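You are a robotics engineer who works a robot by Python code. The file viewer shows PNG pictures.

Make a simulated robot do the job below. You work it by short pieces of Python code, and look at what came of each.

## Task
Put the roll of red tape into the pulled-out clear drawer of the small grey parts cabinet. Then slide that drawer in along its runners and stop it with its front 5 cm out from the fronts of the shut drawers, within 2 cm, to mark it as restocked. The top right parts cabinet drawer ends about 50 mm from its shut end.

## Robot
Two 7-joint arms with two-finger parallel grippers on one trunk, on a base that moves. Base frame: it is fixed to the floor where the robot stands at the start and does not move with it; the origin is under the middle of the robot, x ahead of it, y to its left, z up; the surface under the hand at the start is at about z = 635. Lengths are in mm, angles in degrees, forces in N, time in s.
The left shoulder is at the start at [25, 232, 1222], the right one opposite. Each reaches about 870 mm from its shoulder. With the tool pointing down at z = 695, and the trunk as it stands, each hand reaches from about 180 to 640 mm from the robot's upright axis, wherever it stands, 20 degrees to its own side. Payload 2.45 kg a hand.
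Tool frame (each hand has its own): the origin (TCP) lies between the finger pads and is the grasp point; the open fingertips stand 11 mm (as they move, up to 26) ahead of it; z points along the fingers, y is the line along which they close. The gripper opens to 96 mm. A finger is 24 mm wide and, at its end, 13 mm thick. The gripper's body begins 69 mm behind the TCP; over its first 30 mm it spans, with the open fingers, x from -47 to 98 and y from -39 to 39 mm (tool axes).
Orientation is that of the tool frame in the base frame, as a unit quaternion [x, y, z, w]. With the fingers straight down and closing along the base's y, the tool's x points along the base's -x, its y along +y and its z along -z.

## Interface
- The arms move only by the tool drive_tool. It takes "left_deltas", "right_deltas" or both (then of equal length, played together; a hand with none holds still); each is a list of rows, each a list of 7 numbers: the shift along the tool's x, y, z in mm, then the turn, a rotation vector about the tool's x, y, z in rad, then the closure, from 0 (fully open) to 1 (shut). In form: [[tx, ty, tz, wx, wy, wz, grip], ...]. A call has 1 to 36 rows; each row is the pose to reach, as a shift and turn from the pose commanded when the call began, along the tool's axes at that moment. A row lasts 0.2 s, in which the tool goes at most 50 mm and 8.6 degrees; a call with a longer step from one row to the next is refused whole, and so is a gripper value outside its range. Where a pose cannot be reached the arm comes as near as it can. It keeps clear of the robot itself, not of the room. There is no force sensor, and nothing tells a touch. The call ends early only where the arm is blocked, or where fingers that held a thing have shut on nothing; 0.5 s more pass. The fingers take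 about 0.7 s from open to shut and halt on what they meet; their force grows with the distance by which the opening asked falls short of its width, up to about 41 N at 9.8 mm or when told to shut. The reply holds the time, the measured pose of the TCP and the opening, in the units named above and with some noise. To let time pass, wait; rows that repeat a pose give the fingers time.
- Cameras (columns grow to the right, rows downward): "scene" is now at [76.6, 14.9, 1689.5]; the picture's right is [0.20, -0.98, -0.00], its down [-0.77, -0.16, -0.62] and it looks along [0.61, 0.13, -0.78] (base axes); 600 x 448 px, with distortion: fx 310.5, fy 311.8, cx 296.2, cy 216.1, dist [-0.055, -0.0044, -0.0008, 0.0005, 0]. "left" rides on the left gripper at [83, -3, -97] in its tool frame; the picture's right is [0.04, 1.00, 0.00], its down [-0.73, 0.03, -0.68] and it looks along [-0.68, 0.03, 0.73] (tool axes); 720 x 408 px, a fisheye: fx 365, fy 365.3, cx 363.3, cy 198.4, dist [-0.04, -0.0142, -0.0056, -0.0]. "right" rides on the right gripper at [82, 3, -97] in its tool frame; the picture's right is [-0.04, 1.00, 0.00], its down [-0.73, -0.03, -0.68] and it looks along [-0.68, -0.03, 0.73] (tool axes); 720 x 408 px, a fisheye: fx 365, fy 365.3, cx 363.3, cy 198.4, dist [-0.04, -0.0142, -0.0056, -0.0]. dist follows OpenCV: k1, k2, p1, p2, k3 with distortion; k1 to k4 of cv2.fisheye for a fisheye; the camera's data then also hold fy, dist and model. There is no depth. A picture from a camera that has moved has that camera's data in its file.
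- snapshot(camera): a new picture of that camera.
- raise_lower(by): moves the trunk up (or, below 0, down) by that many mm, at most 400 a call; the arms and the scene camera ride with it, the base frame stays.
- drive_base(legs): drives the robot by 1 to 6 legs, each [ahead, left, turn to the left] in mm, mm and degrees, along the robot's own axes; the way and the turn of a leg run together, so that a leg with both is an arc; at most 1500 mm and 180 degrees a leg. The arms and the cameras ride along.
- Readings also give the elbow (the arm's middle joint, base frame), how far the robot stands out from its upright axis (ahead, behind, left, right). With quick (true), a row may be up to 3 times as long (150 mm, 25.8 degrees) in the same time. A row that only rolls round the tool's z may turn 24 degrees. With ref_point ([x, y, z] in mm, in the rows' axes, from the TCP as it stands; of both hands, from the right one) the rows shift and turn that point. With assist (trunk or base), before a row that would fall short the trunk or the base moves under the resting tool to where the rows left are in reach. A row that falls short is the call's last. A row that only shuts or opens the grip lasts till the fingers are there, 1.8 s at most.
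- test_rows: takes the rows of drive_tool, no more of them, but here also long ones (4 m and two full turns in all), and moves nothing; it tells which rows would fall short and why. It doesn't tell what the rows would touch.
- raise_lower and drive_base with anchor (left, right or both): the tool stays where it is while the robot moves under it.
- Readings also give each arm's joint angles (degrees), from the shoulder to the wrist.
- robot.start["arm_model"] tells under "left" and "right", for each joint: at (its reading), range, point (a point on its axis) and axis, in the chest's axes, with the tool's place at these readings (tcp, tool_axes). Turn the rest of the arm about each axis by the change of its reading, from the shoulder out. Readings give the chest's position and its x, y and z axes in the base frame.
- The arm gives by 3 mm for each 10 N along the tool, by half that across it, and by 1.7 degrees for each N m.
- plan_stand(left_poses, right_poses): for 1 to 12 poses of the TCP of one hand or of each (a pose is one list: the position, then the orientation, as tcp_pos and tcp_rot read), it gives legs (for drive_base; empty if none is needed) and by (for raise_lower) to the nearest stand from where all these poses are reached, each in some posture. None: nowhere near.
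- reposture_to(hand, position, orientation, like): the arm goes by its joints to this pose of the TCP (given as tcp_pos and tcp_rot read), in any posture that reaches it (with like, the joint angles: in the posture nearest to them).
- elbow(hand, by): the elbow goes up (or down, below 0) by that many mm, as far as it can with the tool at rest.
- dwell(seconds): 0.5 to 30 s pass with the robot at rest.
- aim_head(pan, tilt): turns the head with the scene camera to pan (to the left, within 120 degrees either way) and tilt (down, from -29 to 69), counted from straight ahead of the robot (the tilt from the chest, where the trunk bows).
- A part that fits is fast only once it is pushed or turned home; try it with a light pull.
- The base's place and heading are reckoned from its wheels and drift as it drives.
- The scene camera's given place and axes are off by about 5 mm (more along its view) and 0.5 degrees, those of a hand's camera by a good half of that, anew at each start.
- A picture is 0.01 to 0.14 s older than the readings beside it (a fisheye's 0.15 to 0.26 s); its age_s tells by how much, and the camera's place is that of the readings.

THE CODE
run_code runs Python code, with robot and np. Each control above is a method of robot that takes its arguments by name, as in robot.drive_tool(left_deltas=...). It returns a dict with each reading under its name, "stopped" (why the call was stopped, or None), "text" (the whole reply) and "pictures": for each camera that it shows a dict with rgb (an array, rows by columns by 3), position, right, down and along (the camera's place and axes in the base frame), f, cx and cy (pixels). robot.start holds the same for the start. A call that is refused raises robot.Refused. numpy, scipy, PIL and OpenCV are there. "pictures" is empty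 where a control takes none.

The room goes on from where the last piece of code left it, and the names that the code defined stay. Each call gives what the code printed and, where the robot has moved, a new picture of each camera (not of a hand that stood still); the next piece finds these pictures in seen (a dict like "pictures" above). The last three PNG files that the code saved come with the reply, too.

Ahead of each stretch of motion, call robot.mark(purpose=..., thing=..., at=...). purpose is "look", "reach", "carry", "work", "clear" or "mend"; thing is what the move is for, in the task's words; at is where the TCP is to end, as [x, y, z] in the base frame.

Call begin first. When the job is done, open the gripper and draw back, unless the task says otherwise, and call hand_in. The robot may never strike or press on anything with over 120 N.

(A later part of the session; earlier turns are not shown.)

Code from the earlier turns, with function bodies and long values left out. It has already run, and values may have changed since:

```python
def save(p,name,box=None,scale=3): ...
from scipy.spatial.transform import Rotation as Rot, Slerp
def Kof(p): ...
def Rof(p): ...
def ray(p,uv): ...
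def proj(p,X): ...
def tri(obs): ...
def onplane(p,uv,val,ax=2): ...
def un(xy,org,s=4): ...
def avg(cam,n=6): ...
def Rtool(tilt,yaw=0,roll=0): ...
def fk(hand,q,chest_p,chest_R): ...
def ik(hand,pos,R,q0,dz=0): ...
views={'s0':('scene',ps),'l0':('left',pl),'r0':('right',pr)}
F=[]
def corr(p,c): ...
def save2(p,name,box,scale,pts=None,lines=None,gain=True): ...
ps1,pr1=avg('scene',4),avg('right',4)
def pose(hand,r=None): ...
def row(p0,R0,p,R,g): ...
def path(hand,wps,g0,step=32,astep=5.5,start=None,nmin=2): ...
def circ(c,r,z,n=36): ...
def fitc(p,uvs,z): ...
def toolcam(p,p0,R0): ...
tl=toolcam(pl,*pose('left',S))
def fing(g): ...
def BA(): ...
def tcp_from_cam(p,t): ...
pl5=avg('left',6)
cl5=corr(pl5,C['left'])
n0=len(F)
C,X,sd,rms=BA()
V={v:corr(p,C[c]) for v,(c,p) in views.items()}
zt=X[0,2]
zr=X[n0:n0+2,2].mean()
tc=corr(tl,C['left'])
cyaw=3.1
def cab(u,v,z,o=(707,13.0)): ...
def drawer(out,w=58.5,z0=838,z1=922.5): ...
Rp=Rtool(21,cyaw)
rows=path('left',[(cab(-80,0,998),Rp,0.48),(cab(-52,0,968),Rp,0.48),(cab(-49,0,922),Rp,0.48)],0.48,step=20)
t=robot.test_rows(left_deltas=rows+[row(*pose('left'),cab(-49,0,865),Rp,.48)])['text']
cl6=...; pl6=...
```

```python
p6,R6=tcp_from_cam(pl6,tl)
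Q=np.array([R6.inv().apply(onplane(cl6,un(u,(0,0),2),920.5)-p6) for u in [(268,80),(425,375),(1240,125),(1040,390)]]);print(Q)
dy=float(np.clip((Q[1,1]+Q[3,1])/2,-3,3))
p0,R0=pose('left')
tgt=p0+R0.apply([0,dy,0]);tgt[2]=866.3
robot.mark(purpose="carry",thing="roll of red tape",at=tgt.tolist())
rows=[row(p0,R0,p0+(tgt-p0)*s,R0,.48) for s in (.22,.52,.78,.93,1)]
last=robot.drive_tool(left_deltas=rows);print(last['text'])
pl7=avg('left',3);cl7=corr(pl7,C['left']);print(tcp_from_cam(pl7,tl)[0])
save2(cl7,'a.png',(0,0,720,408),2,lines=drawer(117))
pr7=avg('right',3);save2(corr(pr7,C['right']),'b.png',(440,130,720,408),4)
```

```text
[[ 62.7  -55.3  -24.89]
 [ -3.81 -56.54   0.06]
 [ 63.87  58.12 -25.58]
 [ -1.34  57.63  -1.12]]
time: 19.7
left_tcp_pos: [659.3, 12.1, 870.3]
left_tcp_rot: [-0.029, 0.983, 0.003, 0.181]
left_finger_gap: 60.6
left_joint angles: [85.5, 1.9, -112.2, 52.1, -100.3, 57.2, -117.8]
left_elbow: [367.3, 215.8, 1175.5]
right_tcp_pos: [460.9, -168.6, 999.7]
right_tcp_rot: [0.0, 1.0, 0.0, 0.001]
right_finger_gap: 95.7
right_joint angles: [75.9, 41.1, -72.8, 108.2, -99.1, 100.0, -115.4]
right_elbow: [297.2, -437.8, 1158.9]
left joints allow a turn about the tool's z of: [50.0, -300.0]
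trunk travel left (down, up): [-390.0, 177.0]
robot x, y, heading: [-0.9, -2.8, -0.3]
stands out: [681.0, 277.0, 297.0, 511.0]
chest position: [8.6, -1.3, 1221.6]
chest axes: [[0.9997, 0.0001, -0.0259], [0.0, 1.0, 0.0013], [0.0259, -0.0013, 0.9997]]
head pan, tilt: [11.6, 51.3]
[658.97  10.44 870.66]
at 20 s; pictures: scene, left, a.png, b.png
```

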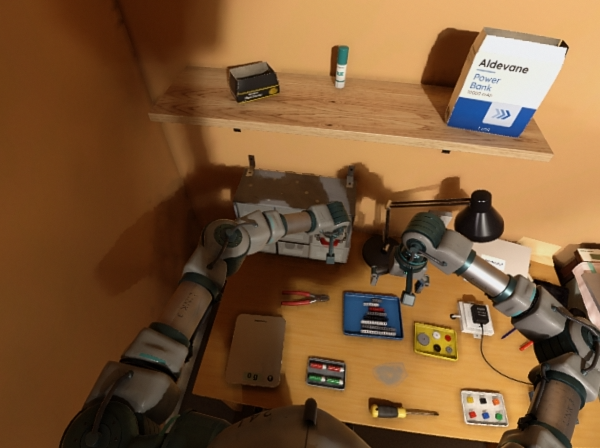

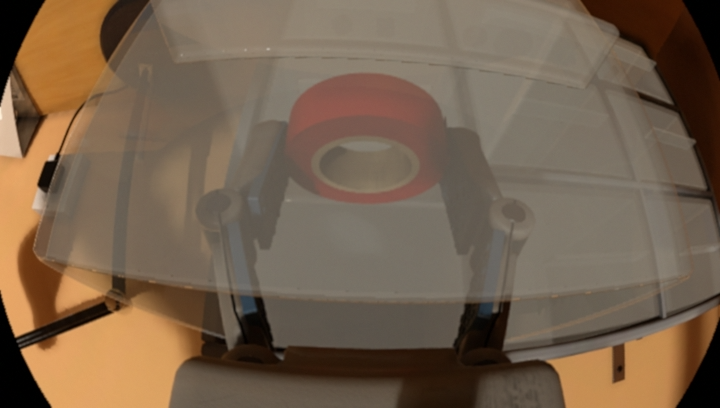

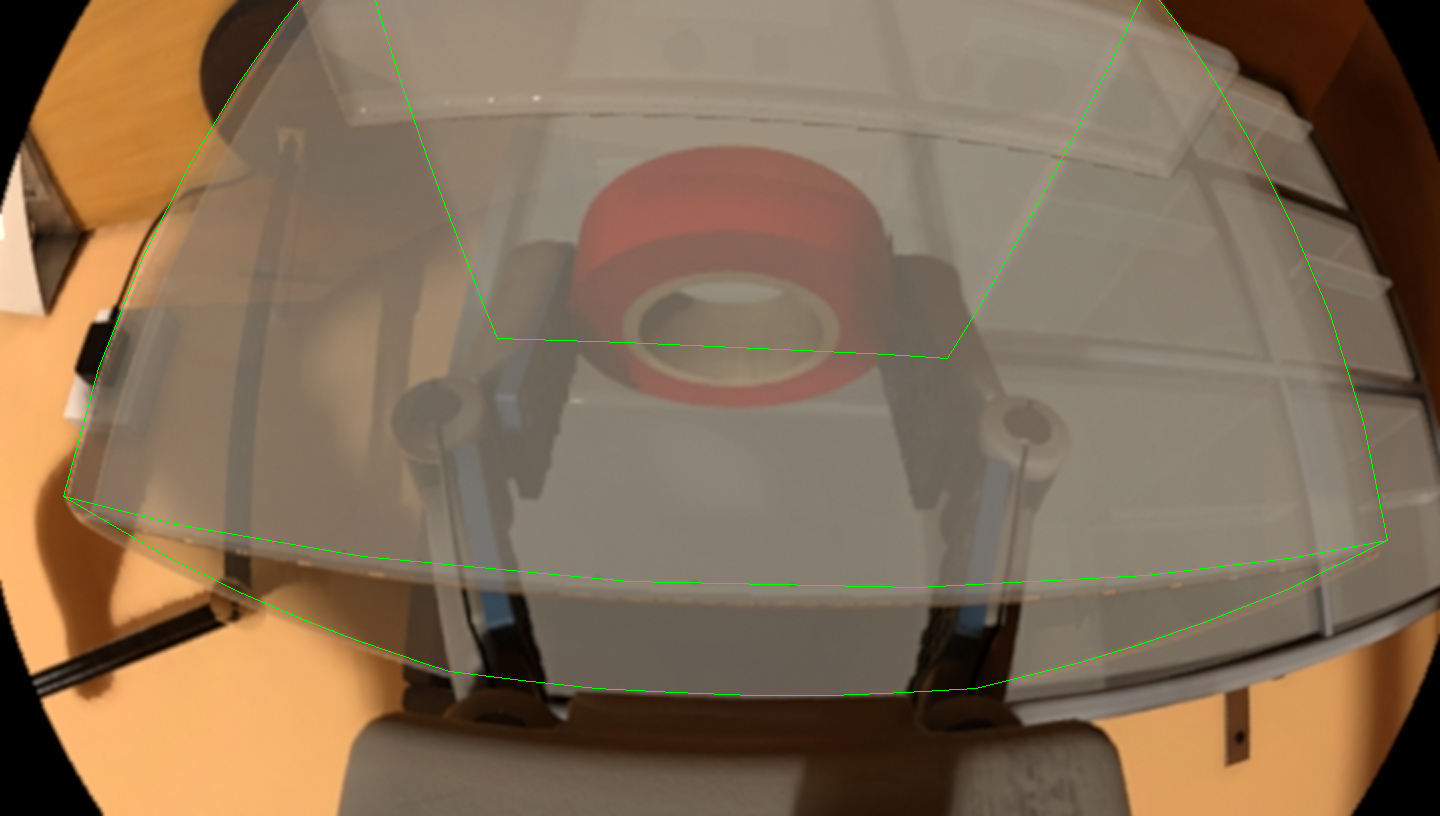

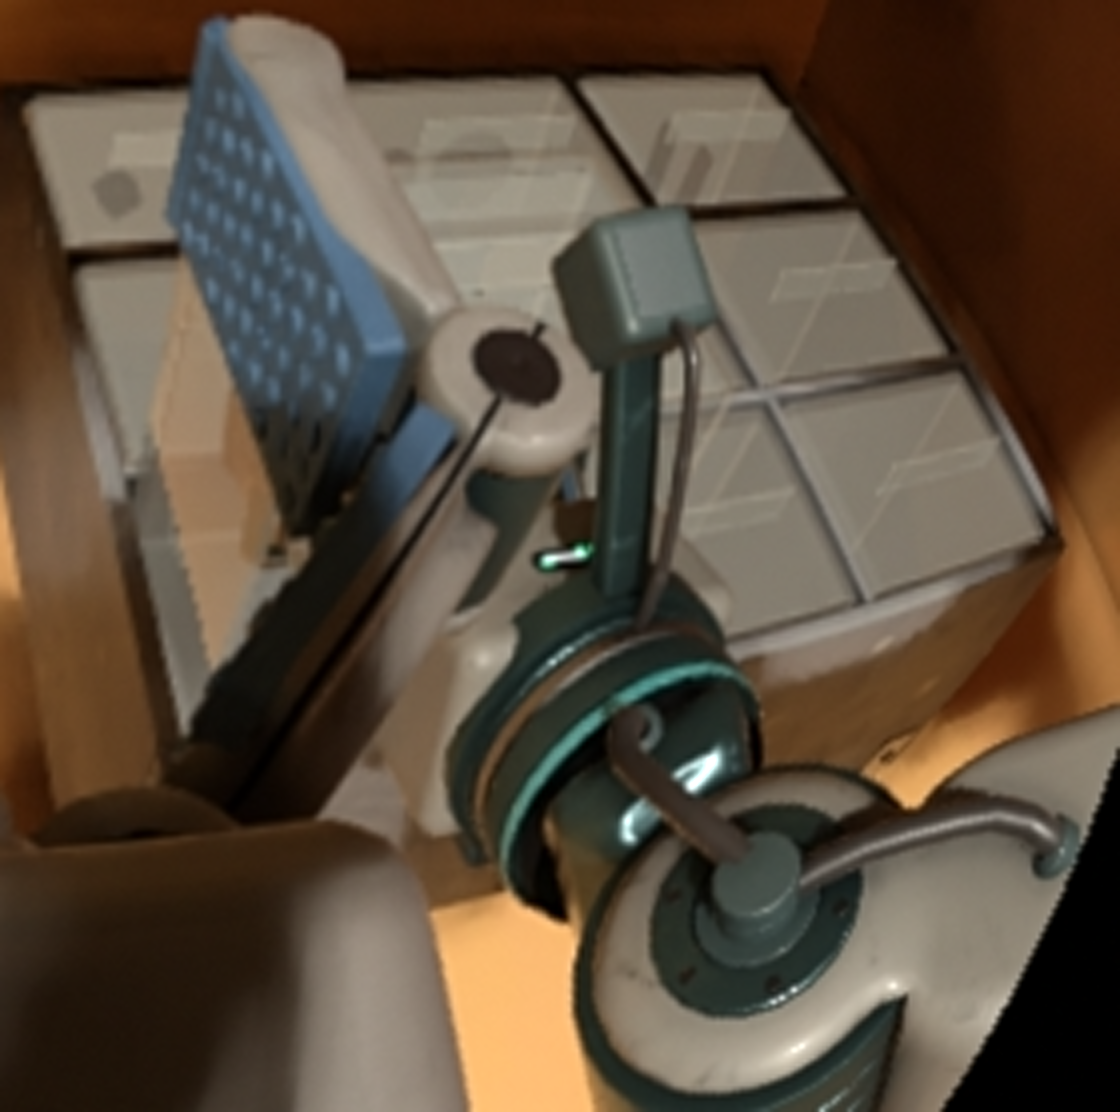

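```python
Rc=Rot.from_euler('z',cyaw,degrees=True)
def line_uz(obs):
    A=np.zeros((2,2));b=np.zeros(2)
    for p,uv in obs:
        o,d=ray(p,uv);o=Rc.inv().apply(o-cab(0,0,0))[[0,2]];d=Rc.inv().apply(d)[[0,2]];d/=np.linalg.norm(d)
        M=np.eye(2)-np.outer(d,d);A+=M;b+=M@o
    return np.linalg.solve(A,b)
o7=(cl7,un((610,402),(0,0),2))
print('floor/back wall line',line_uz([o7,(V['r1'],un((270,732),(440,85),8))]),line_uz([o7,(V['s0'],un((500,412),(290,190),12))]),line_uz([o7,(V['l0'],un((530,718),(225,35),10))]))
print('front rim',line_uz([(cl7,un((720,604),(0,0),2)),(cl6,un((720,18),(0,0),2))]),line_uz([(cl7,un((720,604),(0,0),2)),(V['l5'],un((700,308),(245,0),6))]))
for p in (pl5,pl6,pl7):
    a=p['rgb'][:,350:380].mean(1);s=(a[:,0]-a[:,1]);g=np.gradient(s)
    out=[]
    for lo,hi in ((68,79),(197,208)):
        w=g[lo:hi]**2;out.append((w*np.arange(lo,hi)).sum()/w.sum())
    print(np.round(out,2))
```

```text
floor/back wall line [ 25.45 842.63] [ 24.7  842.99] [ 25.74 842.49]
front rim [-122.73  924.59] [-119.76  924.06]
[ 72.91 202.5 ]
[ 72.92 202.45]
[ 72.76 203.05]
at 20 s; pictures: none, as the robot has not moved
```

```python
Rq=Rtool(55,cyaw)
p0,R0=pose('left')
robot.mark(purpose="clear",thing="roll of red tape",at=[p0[0],p0[1],945.])
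last=robot.drive_tool(left_deltas=[[0,0,0,0,0,0,0.275]]);print(last['left_finger_gap'],last['left_tcp_pos'],last['stopped'])
p0,R0=pose('left')
rows=path('left',[(p0+[0,0,45],Rp,.275),(cab(-56,1,955),Rp,.275),(cab(-105,1,974),Rtool(30,cyaw),.5),(cab(-166,0,952),Rtool(44,cyaw),.8),(cab(-170,0,882),Rq,1.0)],.275,step=24,astep=5)
t=robot.test_rows(left_deltas=rows+[row(p0,R0,cab(-75,0,882),Rq,1)])['text'];print(len(rows),t)
if 'every row' in t and 66<last['left_finger_gap']<74:
    robot.mark(purpose="reach",thing="pulled-out clear drawer",at=cab(-170,0,882).tolist())
    last=robot.drive_tool(left_deltas=rows);print(last['text'],cab(-170,0,882))
    pl8=avg('left',5);cl8=corr(pl8,C['left']);print(tcp_from_cam(pl8,tl)[0])
    save2(cl8,'a.png',(180,0,660,340),3,lines=drawer(119,z0=840,z1=924))
```

```text
69.5 [658.2, 10.5, 865.7] None
15 every row is in reach
time: 23.9
left_tcp_pos: [537.3, 4.9, 883.0]
left_tcp_rot: [-0.023, 0.887, 0.013, 0.46]
left_finger_gap: 0.2
left_joint angles: [90.8, 6.5, -128.1, 101.2, -154.9, 77.2, -53.2]
left_elbow: [369.5, 246.4, 1199.3]
right_tcp_pos: [461.8, -169.9, 997.5]
right_tcp_rot: [0.0, 1.0, 0.0, 0.0]
right_finger_gap: 95.7
right_joint angles: [76.0, 41.2, -72.8, 108.3, -99.0, 100.1, -115.4]
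right_elbow: [294.1, -436.0, 1156.2]
left joints allow a turn about the tool's z of: [130.0, -240.0]
trunk travel left (down, up): [-390.0, 177.0]
robot x, y, heading: [-1.0, -2.8, -0.3]
stands out: [564.0, 276.0, 314.0, 511.0]
chest position: [10.3, -1.5, 1219.6]
chest axes: [[0.9996, 0.0001, -0.0269], [0.0, 1.0, 0.0015], [0.0269, -0.0015, 0.9996]]
head pan, tilt: [11.6, 51.3] [537.25   3.81 882.  ]
[536.95   4.25 882.5 ]
at 24 s; pictures: scene, left, a.png
```

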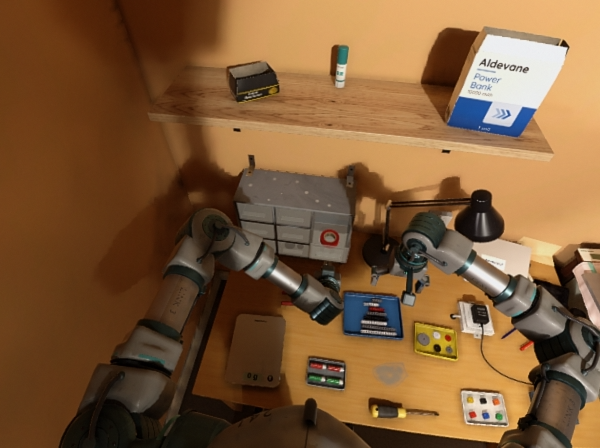

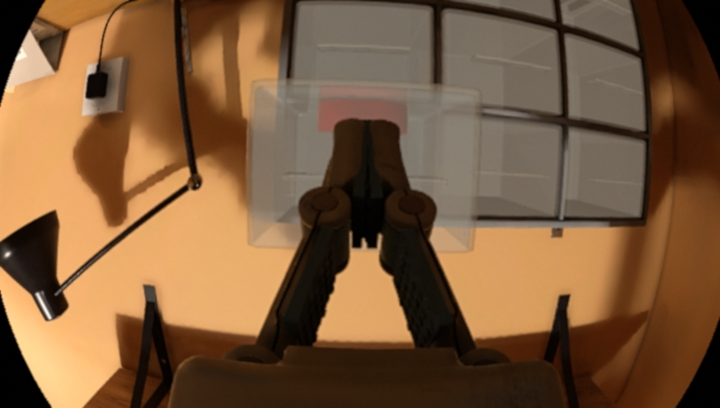

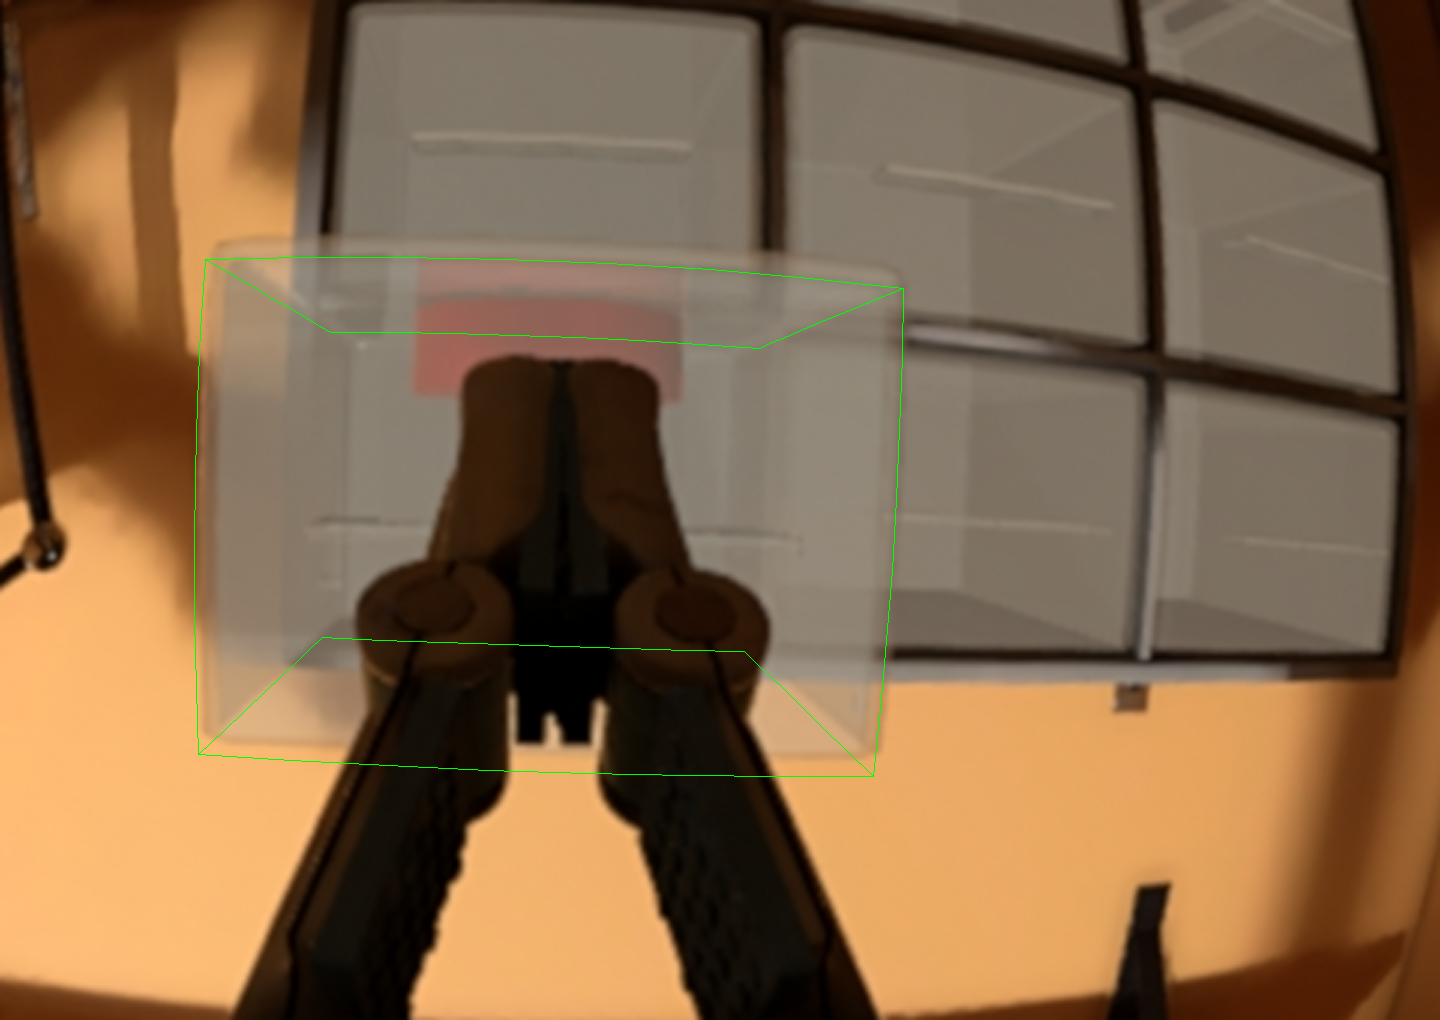

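```python
def uvz(X): return Rc.inv().apply(X-cab(0,0,0))
for name,obs in [('top-mid grip, left end',[(cl8,un((1110,533),(180,0),3)),(V['r1'],un((714,384),(410,80),4))]),
 ('mid-left grip, right end',[(cl8,un((1240,243),(180,0),3)),(V['r1'],un((716,244),(410,80),4)),(V['r0'],un((919,376),(450,130),5))]),
 ('open grip right end',[(cl8,un((308,530),(180,0),3)),(V['r1'],un((315,192),(440,85),8))]),
 ('top-mid front, top left corner',[(cl8,un((1127,647),(180,0),3)),(V['r1'],un((790,450),(410,80),4)),(V['l5'],un((1078,75),(280,150),4))]),
 ('open front, top left corner',[(cl8,un((880,755),(180,0),3)),(V['r1'],un((938,314),(440,85),8)),(V['l5'],un((1248,346),(245,0),6))])]:
    Xx,e=tri(obs);print(name,uvz(Xx),e)
ps8=avg('scene',4);cs8=corr(ps8,C['scene'])
save2(cs8,'a.png',(290,190,370,280),10,lines=drawer(119))
```

```text
top-mid grip, left end [  2.18 171.75 884.56] [array([-2.5, -1. ]), array([ 1.4, -0.4])]
mid-left grip, right end [  5.01 228.92 784.57] [array([-0.8,  0.1]), array([ 0.9, -0.1]), array([-0.6, -0.3])]
open grip right end [-120.1   -37.32  885.34] [array([2.5, 1.1]), array([-1. , -0.3])]
top-mid front, top left corner [  7.15 190.13 921.69] [array([1.3, 0.5]), array([-0.4,  0.2]), array([-0.7, -0.1])]
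open front, top left corner [-117.07   59.8   920.78] [array([-0.5, -0. ]), array([0.1, 0.1]), array([ 0.4, -0.3])]
at 24 s; pictures: a.png
```

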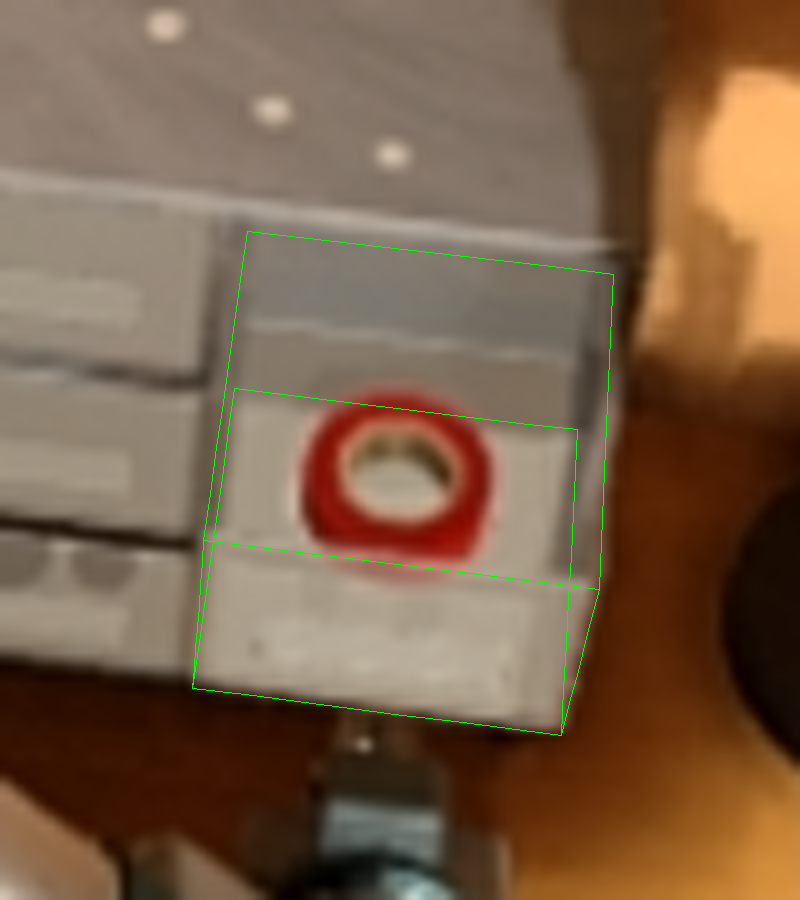

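```python
p0,R0=pose('left');tgt=cab(-75,0,882)
robot.mark(purpose="work",thing="pulled-out clear drawer",at=tgt.tolist())
ss=np.array([9,17,24,32,41,51,61,70,78,85,90,93.5,95])/95
last=robot.drive_tool(left_deltas=[row(p0,R0,p0+(tgt-p0)*s,R0,1) for s in ss]);print(last['text'],tgt)
pl9=avg('left',4);cl9=corr(pl9,C['left']);pr9=avg('right',4);cr9=corr(pr9,C['right']);cs9=corr(avg('scene',4),C['scene'])
L=drawer(45.5,z0=837,z1=922)
save2(cl9,'a.png',(180,0,660,340),3,lines=L)
save2(cr9,'b.png',(450,130,680,340),5,lines=L)
save2(cs9,'c.png',(290,190,370,280),10,lines=L)
```

```text
time: 26.9
left_tcp_pos: [631.8, 7.7, 881.6]
left_tcp_rot: [-0.023, 0.888, 0.013, 0.458]
left_finger_gap: 0.2
left_joint angles: [89.8, 5.1, -127.4, 82.0, -151.5, 61.8, -62.3]
left_elbow: [368.1, 240.4, 1193.3]
right_tcp_pos: [461.8, -169.8, 997.5]
right_tcp_rot: [0.0, 1.0, 0.0, 0.0]
right_finger_gap: 95.7
right_joint angles: [76.0, 41.2, -72.7, 108.3, -99.0, 100.1, -115.4]
right_elbow: [296.0, -437.3, 1154.0]
left joints allow a turn about the tool's z of: [120.0, -250.0]
trunk travel left (down, up): [-390.0, 177.0]
robot x, y, heading: [-1.0, -2.8, -0.3]
stands out: [660.0, 276.0, 312.0, 511.0]
chest position: [10.6, -1.4, 1219.6]
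chest axes: [[0.9996, 0.0, -0.0271], [0.0, 1.0, 0.0014], [0.0271, -0.0014, 0.9996]]
head pan, tilt: [11.6, 51.3] [632.11   8.94 882.  ]
at 27 s; pictures: scene, left, a.png, b.png, c.png
```

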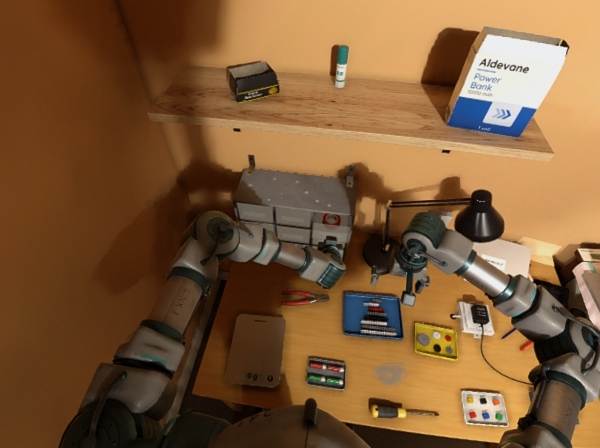

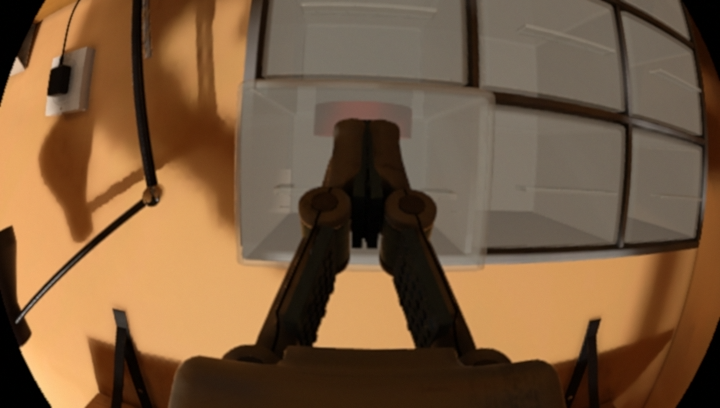

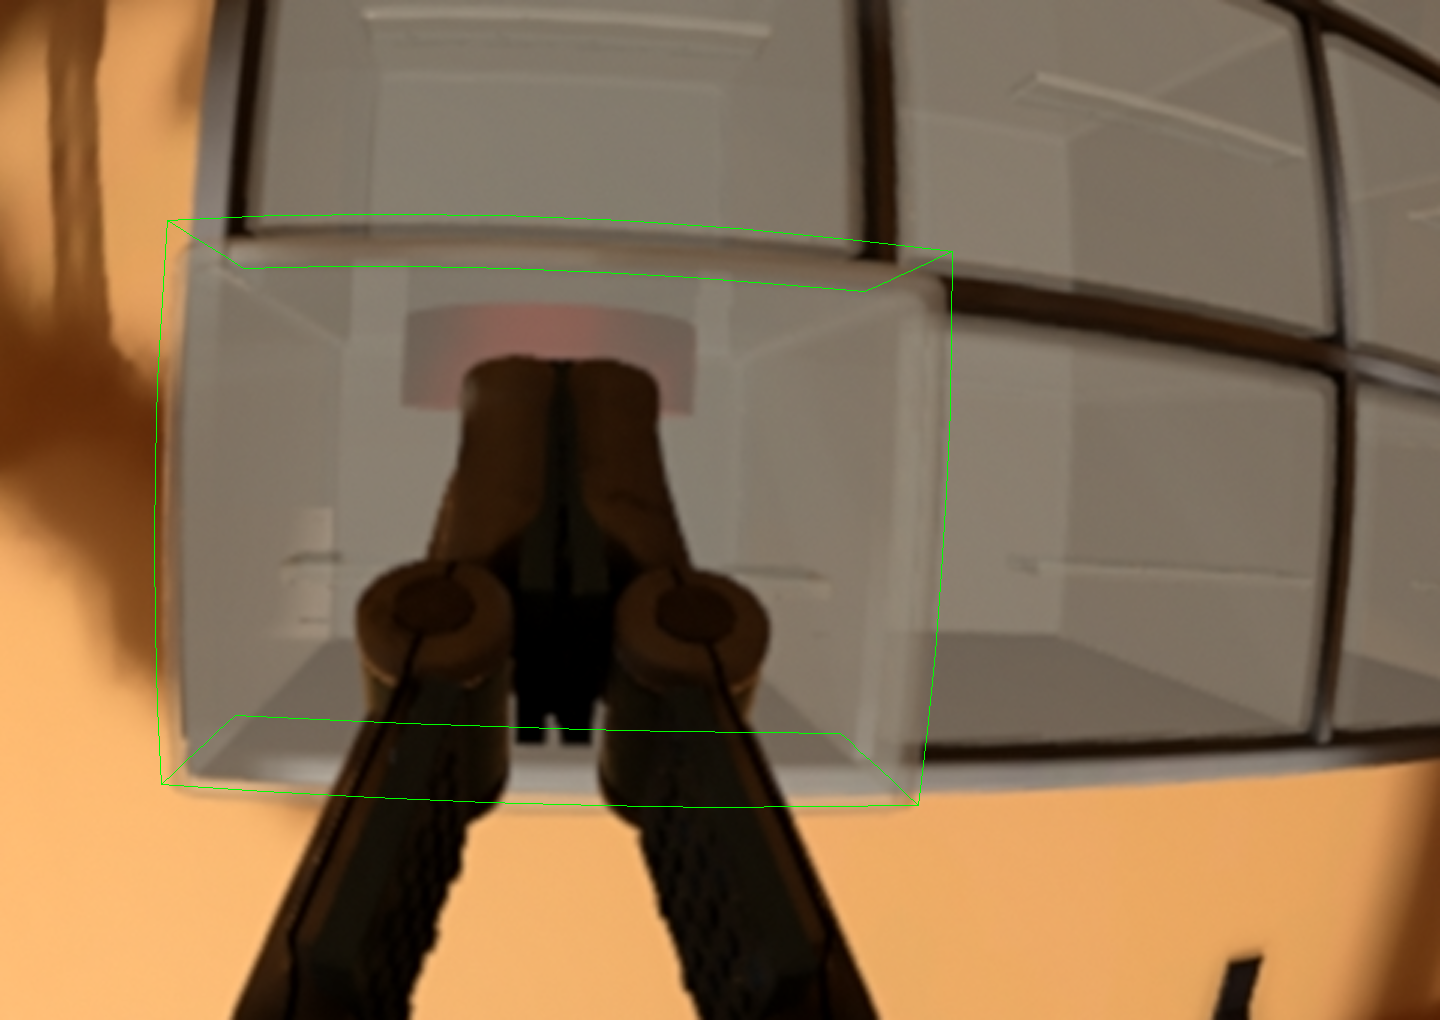

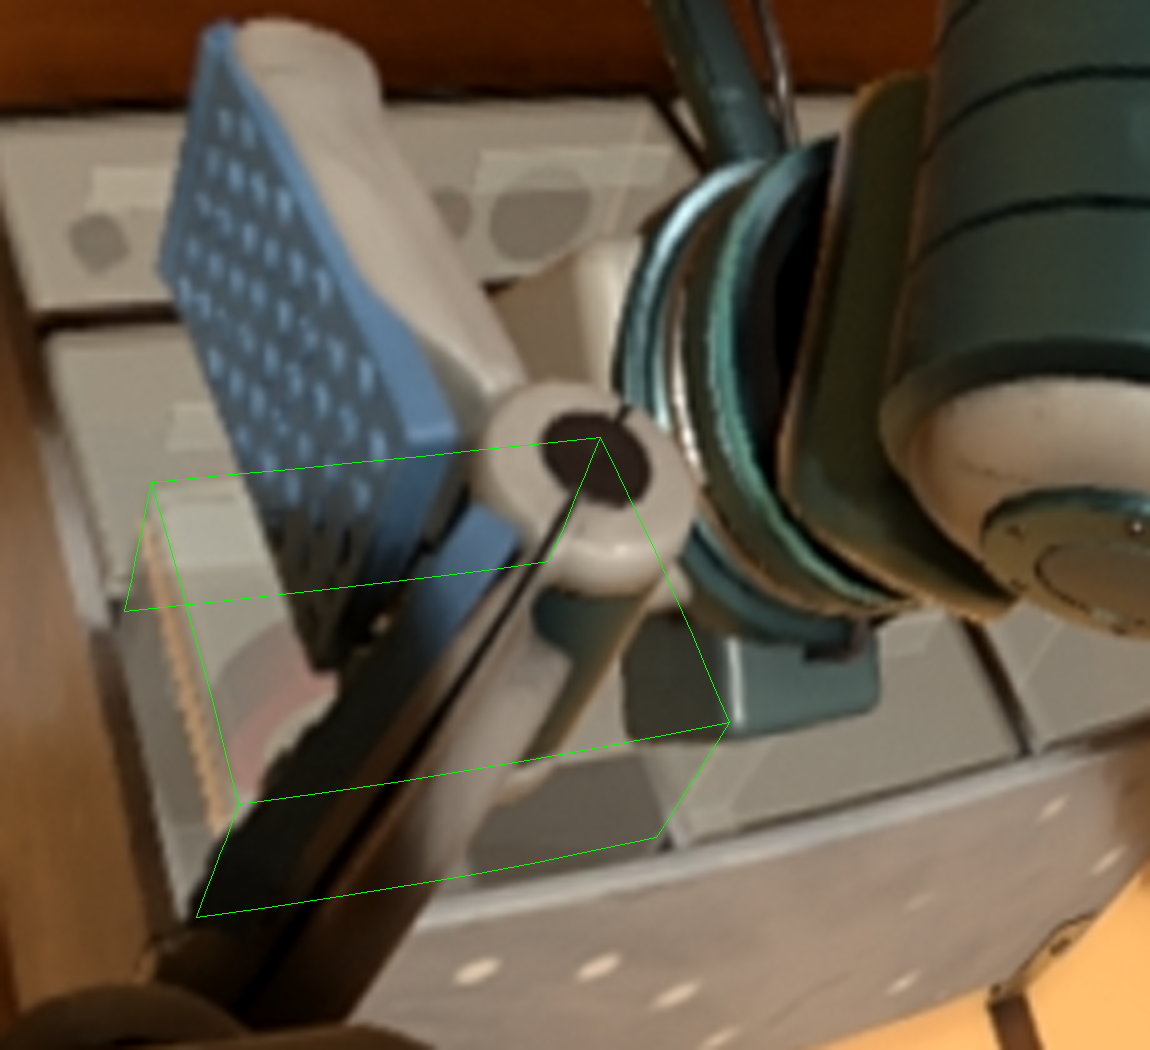

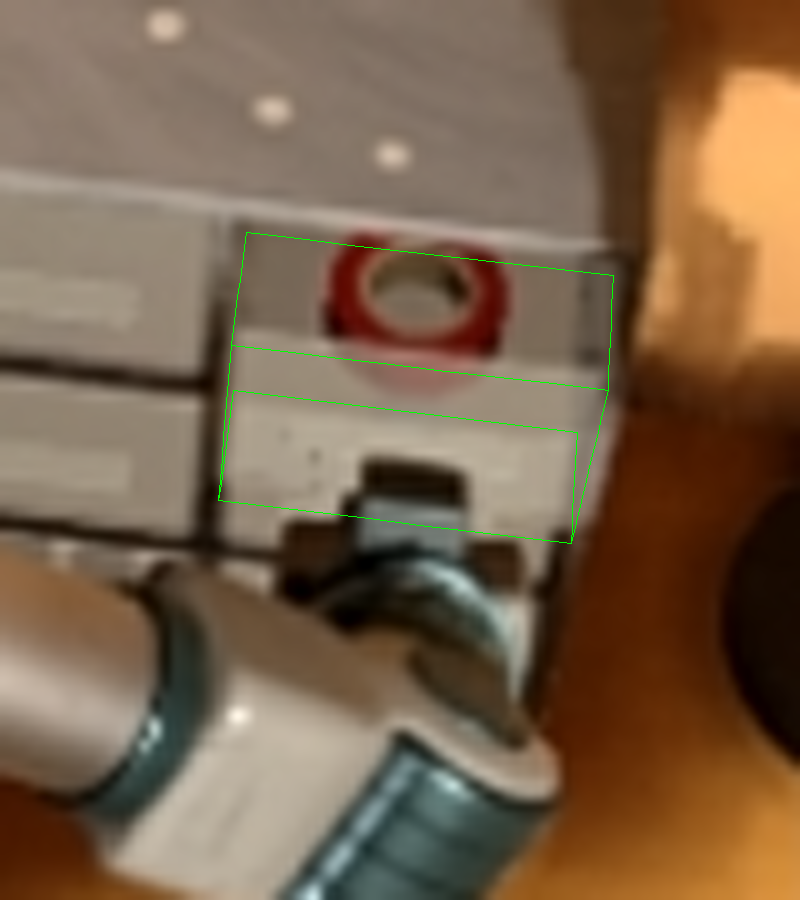

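```python
tgt=cab(-175,4,892)
robot.mark(purpose="clear",thing="pulled-out clear drawer",at=tgt.tolist())
rows=path('left',[(cab(-95,0,882),Rq,1.0),(tgt,Rq,0.0)],1.0,step=22)
last=robot.drive_tool(left_deltas=rows);print(last['text'])
cl10=corr(avg('left',4),C['left']);cr10=corr(avg('right',4),C['right']);cs10=corr(avg('scene',4),C['scene'])
save2(cl10,'a.png',(180,0,660,340),3)
save2(cr10,'b.png',(450,130,680,340),5)
save2(cs10,'c.png',(290,190,370,280),10)
```

```text
time: 28.6
left_tcp_pos: [531.6, 8.6, 891.7]
left_tcp_rot: [-0.025, 0.885, 0.011, 0.464]
left_finger_gap: 96.2
left_joint angles: [91.3, 7.8, -127.6, 103.6, -155.5, 78.5, -53.0]
left_elbow: [367.9, 254.2, 1205.6]
right_tcp_pos: [461.8, -169.8, 997.5]
right_tcp_rot: [0.0, 1.0, 0.0, 0.0]
right_finger_gap: 95.7
right_joint angles: [76.0, 41.2, -72.8, 108.3, -99.0, 100.1, -115.5]
right_elbow: [296.0, -437.3, 1154.0]
left joints allow a turn about the tool's z of: [140.0, -240.0]
trunk travel left (down, up): [-390.0, 177.0]
robot x, y, heading: [-1.0, -2.8, -0.3]
stands out: [550.0, 276.0, 322.0, 511.0]
chest position: [10.3, -1.3, 1219.6]
chest axes: [[0.9996, 0.0, -0.0268], [0.0, 1.0, 0.0013], [0.0268, -0.0013, 0.9996]]
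head pan, tilt: [11.6, 51.3]
at 29 s; pictures: scene, left, a.png, b.png, c.png
```

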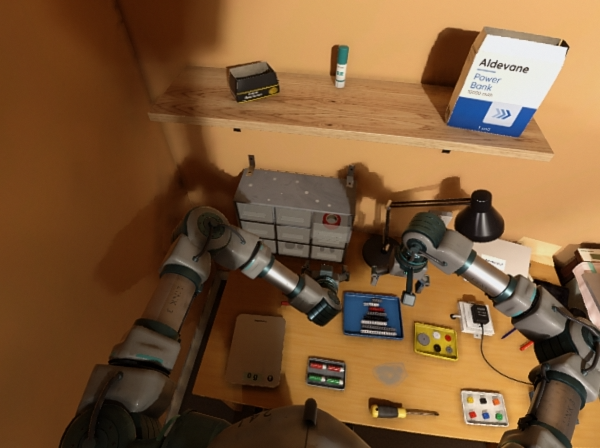

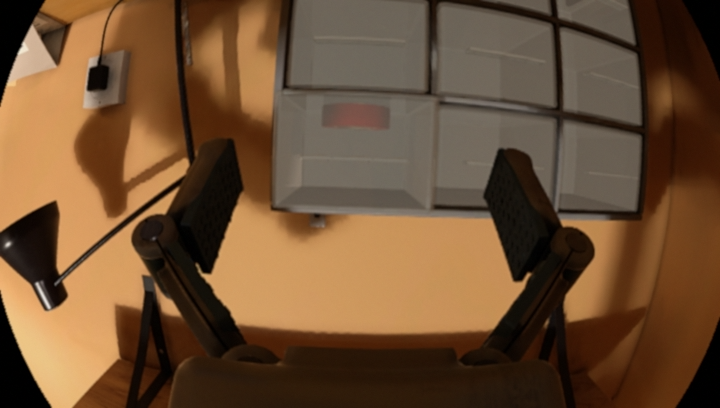

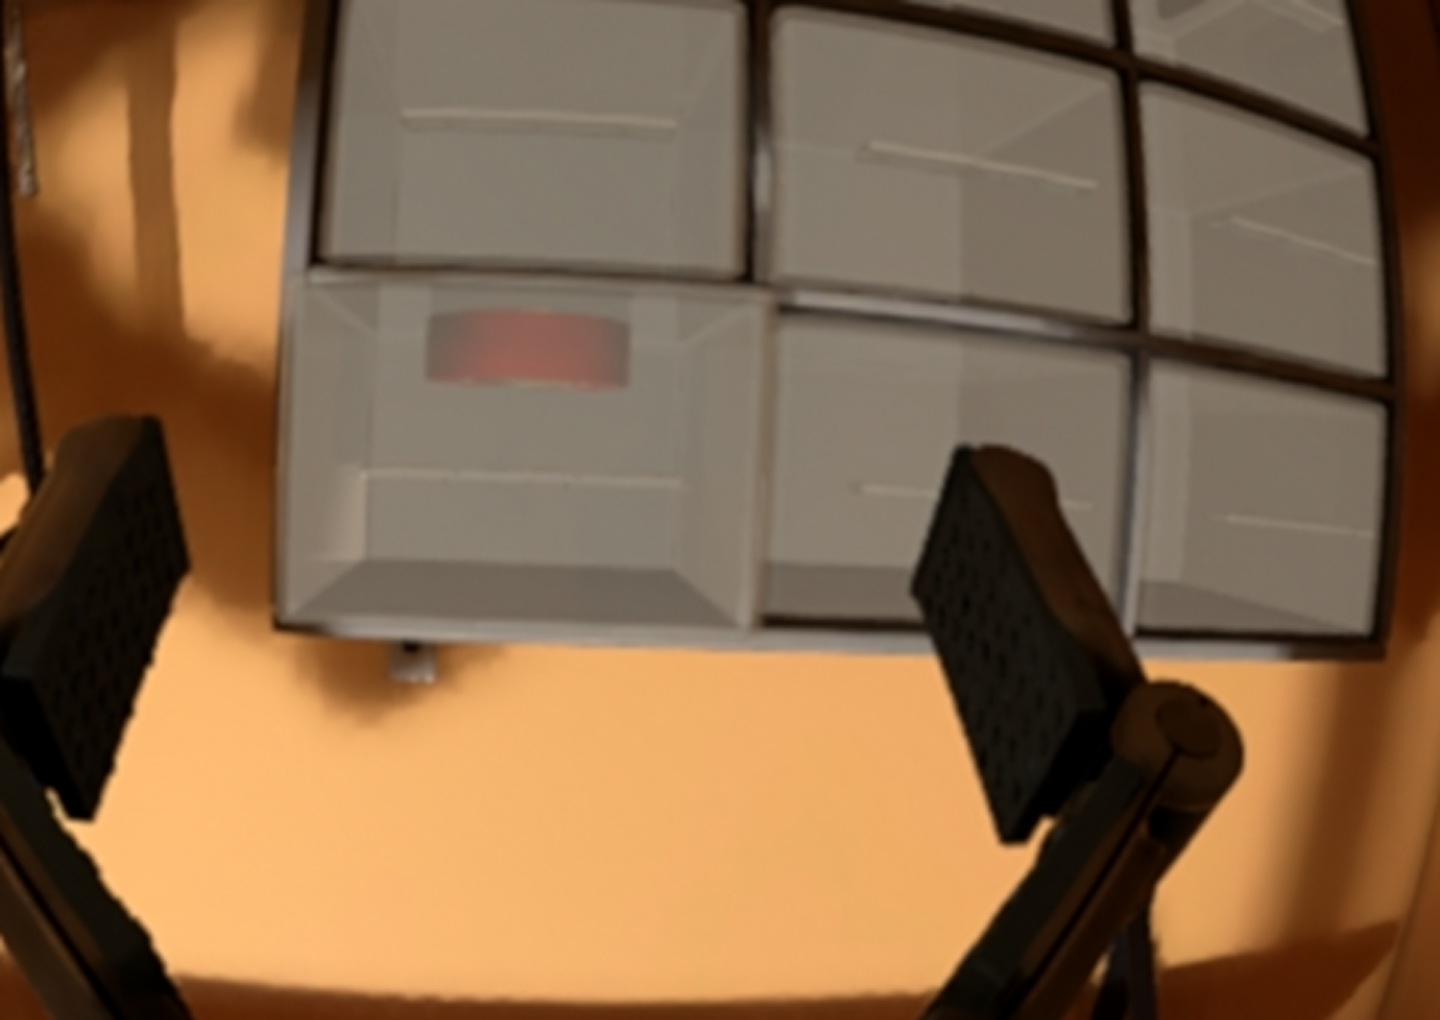

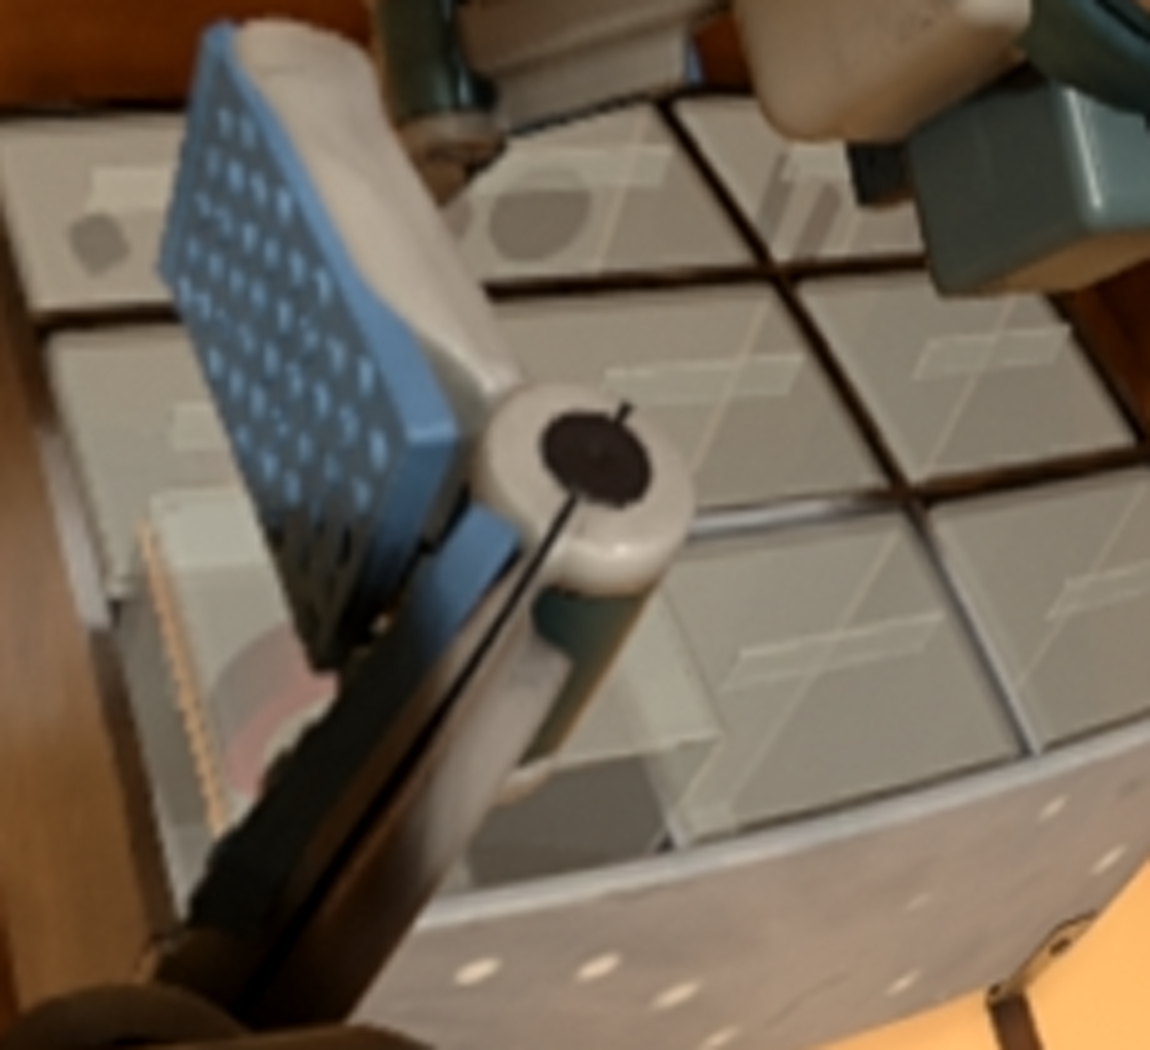

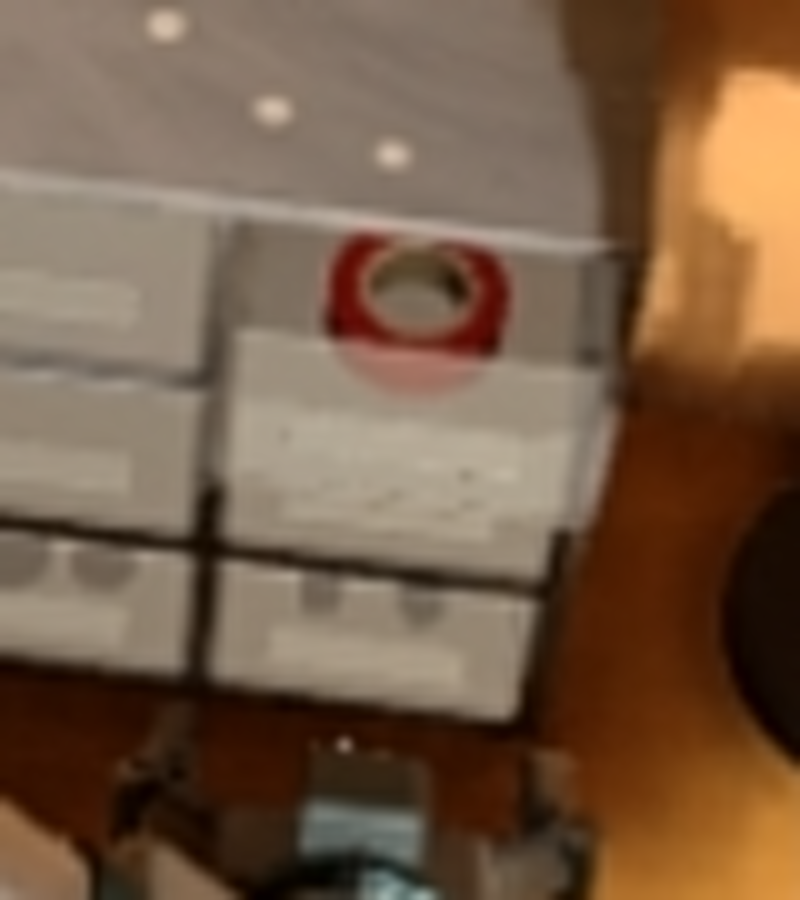

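```python
a,e1=tri([(cl10,un((757,634),(180,0),3)),(cr10,un((722,736),(450,130),5)),(cs10,un((236,329),(290,190),10))])
b,e2=tri([(cl10,un((1116,620),(180,0),3)),(cr10,un((1020,752),(450,130),5))])
print(uvz(a),e1,uvz(b),e2,'out by',uvz(b)[0]-uvz(a)[0])
g1=line_uz([(cl10,un((520,478),(180,0),3)),(cs10,un((400,428),(290,190),10))])
g2=line_uz([(cl10,un((890,491),(180,0),3)),(cs10,un((100,281),(290,190),10))])
print(g1,g2,'grips differ by',g2[0]-g1[0])
```

```text
[-40.22  58.91 922.4 ] [array([-1.9, -0.2]), array([0.1, 0.3]), array([-0.4,  0.1])] [  4.96 191.25 922.22] [array([0., 0.]), array([-0.,  0.])] out by 45.180625693714
[-43.94 887.01] [  1.06 886.7 ] grips differ by 45.00355843436918
at 29 s; pictures: none, as the robot has not moved
```

Request:
hand_in()

```text
Handed in.
```

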